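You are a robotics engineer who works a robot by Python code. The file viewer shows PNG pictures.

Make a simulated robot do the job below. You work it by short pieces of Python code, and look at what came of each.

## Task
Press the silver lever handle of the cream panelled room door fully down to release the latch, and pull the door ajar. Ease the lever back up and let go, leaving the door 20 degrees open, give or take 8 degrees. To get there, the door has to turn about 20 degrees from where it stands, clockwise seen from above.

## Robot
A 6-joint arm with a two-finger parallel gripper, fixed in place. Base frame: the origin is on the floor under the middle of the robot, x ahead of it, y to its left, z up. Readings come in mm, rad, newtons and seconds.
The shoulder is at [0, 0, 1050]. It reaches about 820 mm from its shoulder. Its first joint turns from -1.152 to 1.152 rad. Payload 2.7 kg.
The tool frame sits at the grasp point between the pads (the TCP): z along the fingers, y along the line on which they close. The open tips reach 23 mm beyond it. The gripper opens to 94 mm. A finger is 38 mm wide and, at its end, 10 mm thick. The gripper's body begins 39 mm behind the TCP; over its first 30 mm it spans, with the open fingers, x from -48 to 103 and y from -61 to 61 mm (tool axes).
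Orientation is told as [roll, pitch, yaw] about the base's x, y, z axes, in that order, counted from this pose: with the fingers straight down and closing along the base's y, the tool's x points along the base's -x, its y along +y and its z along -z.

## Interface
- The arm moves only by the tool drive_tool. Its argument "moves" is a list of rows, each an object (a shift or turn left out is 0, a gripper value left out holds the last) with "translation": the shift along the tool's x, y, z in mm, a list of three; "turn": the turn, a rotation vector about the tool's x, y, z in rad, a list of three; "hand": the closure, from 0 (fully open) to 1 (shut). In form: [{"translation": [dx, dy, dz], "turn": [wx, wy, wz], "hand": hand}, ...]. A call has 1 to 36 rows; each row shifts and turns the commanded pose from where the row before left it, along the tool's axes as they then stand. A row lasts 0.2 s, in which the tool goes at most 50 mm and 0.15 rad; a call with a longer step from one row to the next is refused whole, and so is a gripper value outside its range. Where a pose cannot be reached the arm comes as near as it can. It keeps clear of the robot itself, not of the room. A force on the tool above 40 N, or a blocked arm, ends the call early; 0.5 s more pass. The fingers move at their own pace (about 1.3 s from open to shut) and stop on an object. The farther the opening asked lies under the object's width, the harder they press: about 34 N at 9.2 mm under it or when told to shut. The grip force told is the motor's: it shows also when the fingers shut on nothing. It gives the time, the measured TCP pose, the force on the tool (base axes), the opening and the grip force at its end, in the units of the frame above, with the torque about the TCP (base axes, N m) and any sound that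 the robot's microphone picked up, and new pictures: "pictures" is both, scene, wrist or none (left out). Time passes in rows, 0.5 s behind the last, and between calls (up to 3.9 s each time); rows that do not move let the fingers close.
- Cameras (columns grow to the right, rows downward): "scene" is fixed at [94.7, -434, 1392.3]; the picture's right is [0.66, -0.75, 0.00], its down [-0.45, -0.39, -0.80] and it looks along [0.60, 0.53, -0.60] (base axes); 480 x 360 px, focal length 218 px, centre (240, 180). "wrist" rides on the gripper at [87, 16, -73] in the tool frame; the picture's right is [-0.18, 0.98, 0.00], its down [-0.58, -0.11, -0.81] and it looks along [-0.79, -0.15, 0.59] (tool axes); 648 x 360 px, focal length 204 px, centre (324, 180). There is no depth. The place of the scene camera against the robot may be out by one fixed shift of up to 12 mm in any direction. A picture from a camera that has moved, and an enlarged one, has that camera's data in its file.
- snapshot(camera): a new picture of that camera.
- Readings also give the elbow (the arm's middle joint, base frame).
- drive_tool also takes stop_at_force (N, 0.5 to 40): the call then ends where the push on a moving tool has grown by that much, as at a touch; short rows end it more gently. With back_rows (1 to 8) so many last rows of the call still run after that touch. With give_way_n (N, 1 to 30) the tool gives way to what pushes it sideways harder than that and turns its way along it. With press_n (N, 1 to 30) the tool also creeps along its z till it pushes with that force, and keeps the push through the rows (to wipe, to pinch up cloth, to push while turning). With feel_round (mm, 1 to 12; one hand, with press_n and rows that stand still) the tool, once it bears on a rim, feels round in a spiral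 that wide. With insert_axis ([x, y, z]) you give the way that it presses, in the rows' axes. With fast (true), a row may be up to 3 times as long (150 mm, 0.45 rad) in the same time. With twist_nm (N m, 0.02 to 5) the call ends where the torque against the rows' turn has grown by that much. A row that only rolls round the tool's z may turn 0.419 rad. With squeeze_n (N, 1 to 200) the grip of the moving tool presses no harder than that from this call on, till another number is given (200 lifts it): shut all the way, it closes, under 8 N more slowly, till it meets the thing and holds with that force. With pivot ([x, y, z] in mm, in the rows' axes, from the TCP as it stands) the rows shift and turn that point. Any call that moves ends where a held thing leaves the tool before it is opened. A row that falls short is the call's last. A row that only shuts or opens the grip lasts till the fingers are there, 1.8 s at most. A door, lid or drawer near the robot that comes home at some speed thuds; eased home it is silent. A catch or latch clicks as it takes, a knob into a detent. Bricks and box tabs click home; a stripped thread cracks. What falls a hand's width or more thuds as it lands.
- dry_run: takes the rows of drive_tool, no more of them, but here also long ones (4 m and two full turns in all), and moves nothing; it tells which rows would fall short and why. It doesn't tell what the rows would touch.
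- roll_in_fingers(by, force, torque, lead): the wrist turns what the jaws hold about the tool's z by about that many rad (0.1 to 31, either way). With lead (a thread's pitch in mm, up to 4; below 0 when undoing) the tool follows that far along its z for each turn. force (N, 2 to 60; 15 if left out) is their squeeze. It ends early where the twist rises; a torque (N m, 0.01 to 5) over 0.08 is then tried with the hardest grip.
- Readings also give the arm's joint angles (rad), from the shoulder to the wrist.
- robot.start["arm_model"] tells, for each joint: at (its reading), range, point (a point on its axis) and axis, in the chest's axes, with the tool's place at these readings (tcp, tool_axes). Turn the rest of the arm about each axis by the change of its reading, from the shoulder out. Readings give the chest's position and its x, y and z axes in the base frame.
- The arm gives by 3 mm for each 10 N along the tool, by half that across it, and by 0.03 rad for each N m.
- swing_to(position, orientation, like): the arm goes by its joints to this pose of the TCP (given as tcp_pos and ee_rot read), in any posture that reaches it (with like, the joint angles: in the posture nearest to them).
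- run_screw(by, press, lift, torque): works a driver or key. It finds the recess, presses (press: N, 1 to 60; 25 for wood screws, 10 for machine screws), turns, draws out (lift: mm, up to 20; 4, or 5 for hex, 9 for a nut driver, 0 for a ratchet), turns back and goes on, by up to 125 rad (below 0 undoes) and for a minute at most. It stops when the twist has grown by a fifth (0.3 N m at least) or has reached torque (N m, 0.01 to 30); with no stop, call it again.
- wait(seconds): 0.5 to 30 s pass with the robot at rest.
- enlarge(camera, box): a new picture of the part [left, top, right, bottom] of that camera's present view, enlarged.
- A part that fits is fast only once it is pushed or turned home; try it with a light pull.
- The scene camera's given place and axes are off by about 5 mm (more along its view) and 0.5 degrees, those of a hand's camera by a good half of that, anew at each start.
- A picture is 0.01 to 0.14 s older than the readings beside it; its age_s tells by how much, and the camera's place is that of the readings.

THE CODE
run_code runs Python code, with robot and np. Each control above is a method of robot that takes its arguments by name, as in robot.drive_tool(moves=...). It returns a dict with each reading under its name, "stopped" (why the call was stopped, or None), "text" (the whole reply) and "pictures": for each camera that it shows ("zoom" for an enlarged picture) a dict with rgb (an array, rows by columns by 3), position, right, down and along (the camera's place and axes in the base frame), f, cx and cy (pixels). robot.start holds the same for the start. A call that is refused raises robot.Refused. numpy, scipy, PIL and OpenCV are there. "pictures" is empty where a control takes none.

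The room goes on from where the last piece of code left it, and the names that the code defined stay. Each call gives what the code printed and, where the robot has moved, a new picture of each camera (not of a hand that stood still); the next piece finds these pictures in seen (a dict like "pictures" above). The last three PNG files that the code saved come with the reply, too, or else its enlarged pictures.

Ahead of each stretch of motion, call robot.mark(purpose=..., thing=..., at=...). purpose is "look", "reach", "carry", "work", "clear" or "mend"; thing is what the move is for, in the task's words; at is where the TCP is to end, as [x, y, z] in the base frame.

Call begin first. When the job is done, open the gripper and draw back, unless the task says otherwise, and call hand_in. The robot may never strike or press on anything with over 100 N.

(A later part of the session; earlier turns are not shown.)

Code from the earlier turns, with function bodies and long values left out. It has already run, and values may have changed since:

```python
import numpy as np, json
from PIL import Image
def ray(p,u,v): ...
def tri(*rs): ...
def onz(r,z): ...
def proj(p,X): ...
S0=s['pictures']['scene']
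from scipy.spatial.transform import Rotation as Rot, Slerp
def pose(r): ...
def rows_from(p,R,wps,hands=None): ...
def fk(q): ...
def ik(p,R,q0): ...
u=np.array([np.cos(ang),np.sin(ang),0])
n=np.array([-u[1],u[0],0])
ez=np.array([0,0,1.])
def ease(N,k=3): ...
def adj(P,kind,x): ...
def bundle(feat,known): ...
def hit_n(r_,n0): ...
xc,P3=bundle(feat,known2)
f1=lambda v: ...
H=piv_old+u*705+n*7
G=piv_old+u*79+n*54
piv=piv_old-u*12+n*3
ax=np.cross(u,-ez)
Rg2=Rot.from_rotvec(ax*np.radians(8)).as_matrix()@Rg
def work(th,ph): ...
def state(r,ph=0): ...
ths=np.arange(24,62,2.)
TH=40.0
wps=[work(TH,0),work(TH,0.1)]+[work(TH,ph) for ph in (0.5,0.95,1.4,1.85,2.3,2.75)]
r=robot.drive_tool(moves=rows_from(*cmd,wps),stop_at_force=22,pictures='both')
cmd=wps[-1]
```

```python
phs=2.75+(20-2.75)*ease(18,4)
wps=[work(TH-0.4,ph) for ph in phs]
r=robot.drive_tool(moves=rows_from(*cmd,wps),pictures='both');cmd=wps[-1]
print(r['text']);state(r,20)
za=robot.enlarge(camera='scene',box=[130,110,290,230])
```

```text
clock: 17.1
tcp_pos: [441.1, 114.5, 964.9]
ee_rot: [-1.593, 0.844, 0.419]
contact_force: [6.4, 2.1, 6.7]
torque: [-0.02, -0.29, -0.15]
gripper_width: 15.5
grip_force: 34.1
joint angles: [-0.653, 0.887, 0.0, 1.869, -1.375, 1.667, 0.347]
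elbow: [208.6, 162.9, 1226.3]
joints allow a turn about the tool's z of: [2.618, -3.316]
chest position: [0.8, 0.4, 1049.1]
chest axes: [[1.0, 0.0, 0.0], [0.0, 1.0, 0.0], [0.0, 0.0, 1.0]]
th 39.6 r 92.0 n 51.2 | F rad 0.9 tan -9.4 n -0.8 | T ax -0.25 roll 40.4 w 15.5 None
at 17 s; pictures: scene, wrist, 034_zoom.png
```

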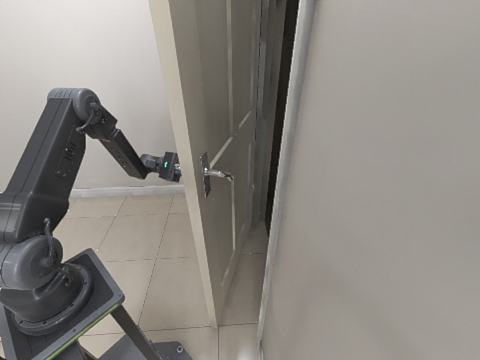

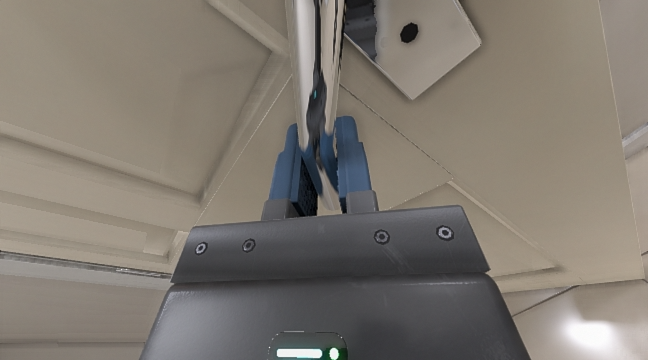

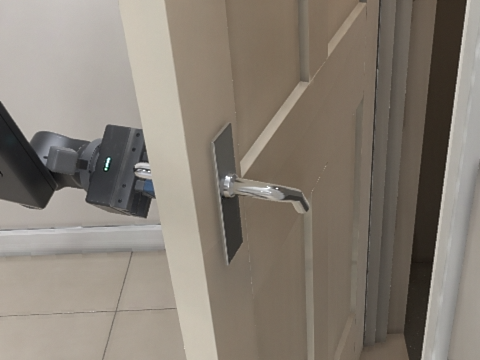

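```python
ths=(TH-0.4)*(1-ease(12,3))
wps=[work(t,20) for t in ths]
robot.mark(purpose='work',thing='silver lever handle',at=wps[-1][0].round(0).tolist())
r=robot.drive_tool(moves=rows_from(*cmd,wps),pictures='both');cmd=wps[-1]
print(r['text']);state(r,20)
za=robot.enlarge(camera='scene',box=[130,110,290,230])
zb=robot.enlarge(camera='scene',box=[170,215,330,335]);ZB=zb['pictures']['zoom']
```

```text
clock: 19.7
tcp_pos: [459.2, 124.5, 1018.3]
ee_rot: [-1.582, 0.17, 0.424]
contact_force: [-7.8, -2.9, -0.7]
torque: [-0.01, -0.1, -0.16]
gripper_width: 15.4
grip_force: 34.2
joint angles: [-0.646, 0.801, 0.0, 1.803, -1.389, 1.691, 0.874]
elbow: [200.8, 147.8, 1252.6]
joints allow a turn about the tool's z of: [2.094, -3.84]
chest position: [0.7, 0.3, 1049.1]
chest axes: [[1.0, 0.0, 0.0001], [0.0, 1.0, 0.0001], [-0.0001, -0.0001, 1.0]]
th 3.3 r 91.7 n 52.6 | F rad -8.2 tan 1.2 n 0.7 | T ax -0.09 roll 1.7 w 15.4 None
at 20 s; pictures: scene, wrist, 037_zoom.png, 038_zoom.png
```

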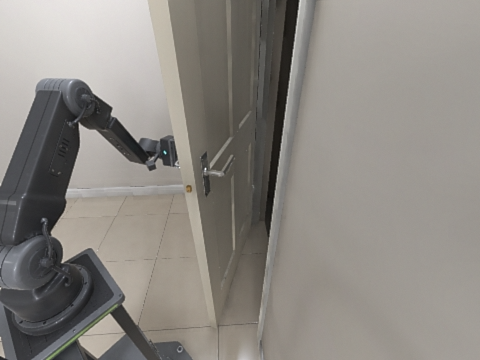

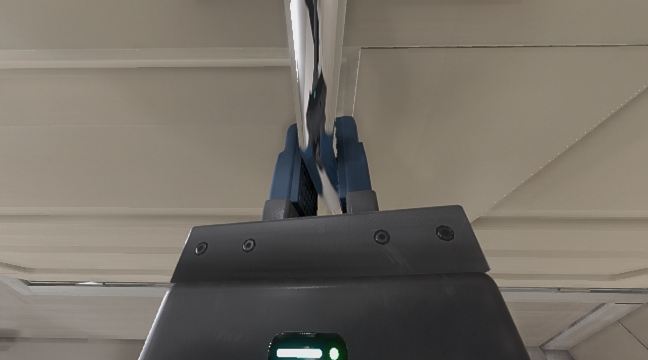

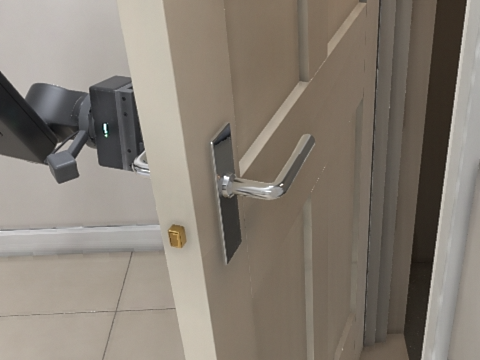

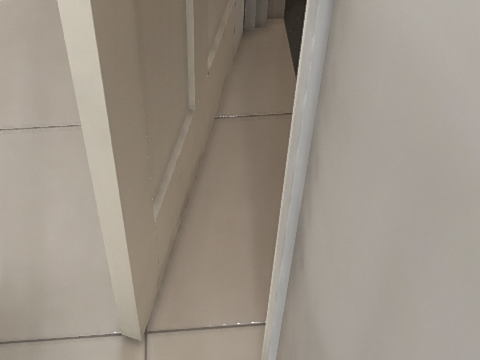

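```python
rows=[{'hand':0.4}]+[{'translation':[0,0,-d],'hand':0.0} for d in (8,16,22,22,16,8)]
dr=robot.dry_run(moves=rows)['text'];print(dr)
if 'every row' in dr:
    p,R=pose(r)
    robot.mark(purpose='clear',thing='silver lever handle',at=(p-92*R[:,2]).round(0).tolist())
    r=robot.drive_tool(moves=rows,pictures='both');print(r['text'])
za=robot.enlarge(camera='scene',box=[130,110,290,230])
zb=robot.enlarge(camera='scene',box=[170,215,330,335]);ZC=zb['pictures']['zoom']
a=onz(ray(adj(ZB,'s',xc),141,340),8);b=onz(ray(adj(ZB,'s',xc),243,33),8)
print(a,b,45.1-np.degrees(np.arctan2(*(b-a)[[1,0]])))
```

```text
every row is in reach
clock: 22.9
tcp_pos: [421.8, 207.4, 1017.5]
ee_rot: [-1.581, 0.168, 0.432]
contact_force: [0.3, -1.0, 0.6]
torque: [-0.02, 0.0, -0.02]
gripper_width: 94.2
grip_force: 0.0
joint angles: [-0.836, 0.86, 0.0, 1.676, -1.241, 1.803, 0.833]
elbow: [176.2, 194.9, 1236.6]
joints allow a turn about the tool's z of: [2.094, -3.84]
chest position: [0.8, 0.4, 1049.1]
chest axes: [[1.0, 0.0, 0.0], [0.0, 1.0, 0.0], [0.0, 0.0, 1.0]]
heard: thud
[363.62902506 -20.62309741   8.        ] [1064.56409518  304.43563352    8.        ] 20.220481183748785
at 23 s; pictures: scene, wrist, 042_zoom.png, 043_zoom.png
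```

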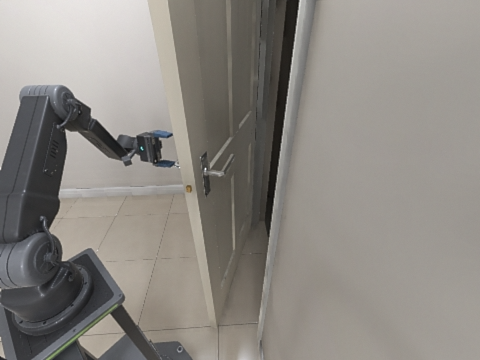

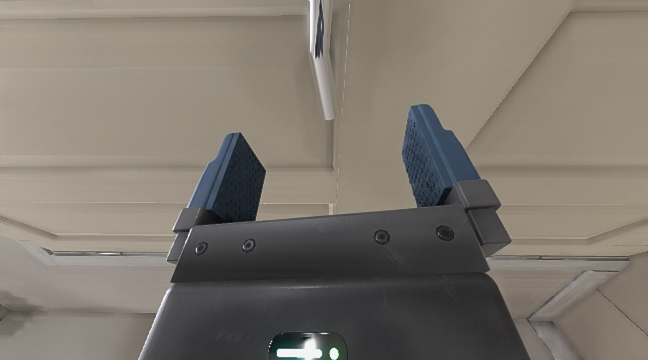

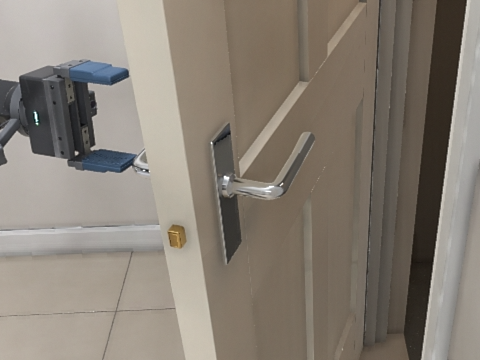

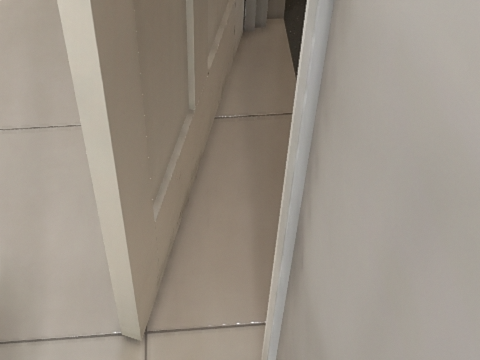

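```python
now=robot.snapshot(camera='scene')['pictures']['scene']
zc=robot.enlarge(camera='scene',box=[170,215,330,335])['pictures']['zoom']
import cv2
g=lambda im:cv2.cvtColor(np.asarray(im,np.uint8),cv2.COLOR_RGB2GRAY).astype(np.float32)
print('door shift px',cv2.phaseCorrelate(g(ZB['rgb'])[200:355,80:180],g(zc['rgb'])[200:355,80:180]))
d=np.abs(g(now['rgb'])-g(S0['rgb']))
Image.fromarray(np.hstack([np.asarray(S0['rgb'],np.uint8),np.asarray(now['rgb'],np.uint8),np.dstack([np.clip(d*4,0,255).astype(np.uint8)]*3)])).save('cmp.png')
```

```text
door shift px ((0.06152958040433276, -0.006759429602723799), 0.9411655997037888)
at 23 s; pictures: cmp.png
```

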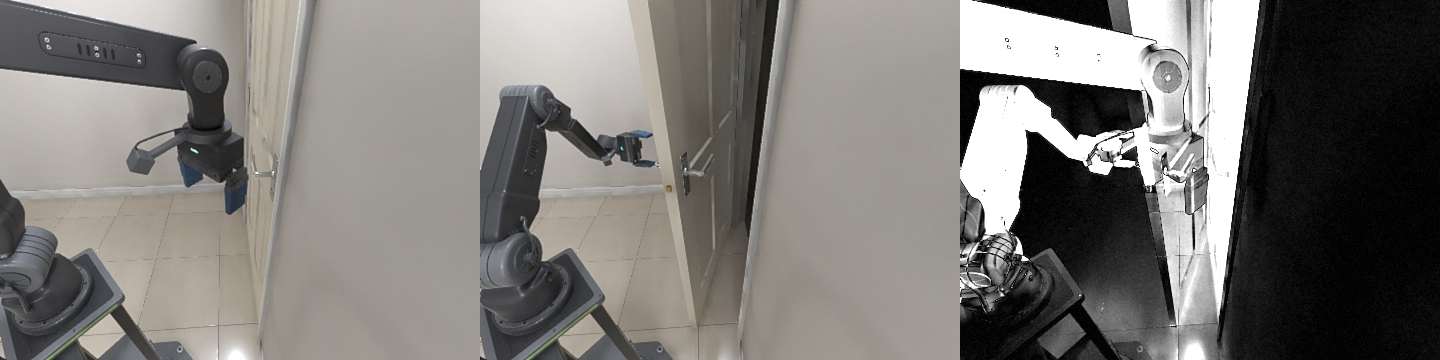

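Request:
hand_in()

```text
Handed in.
```

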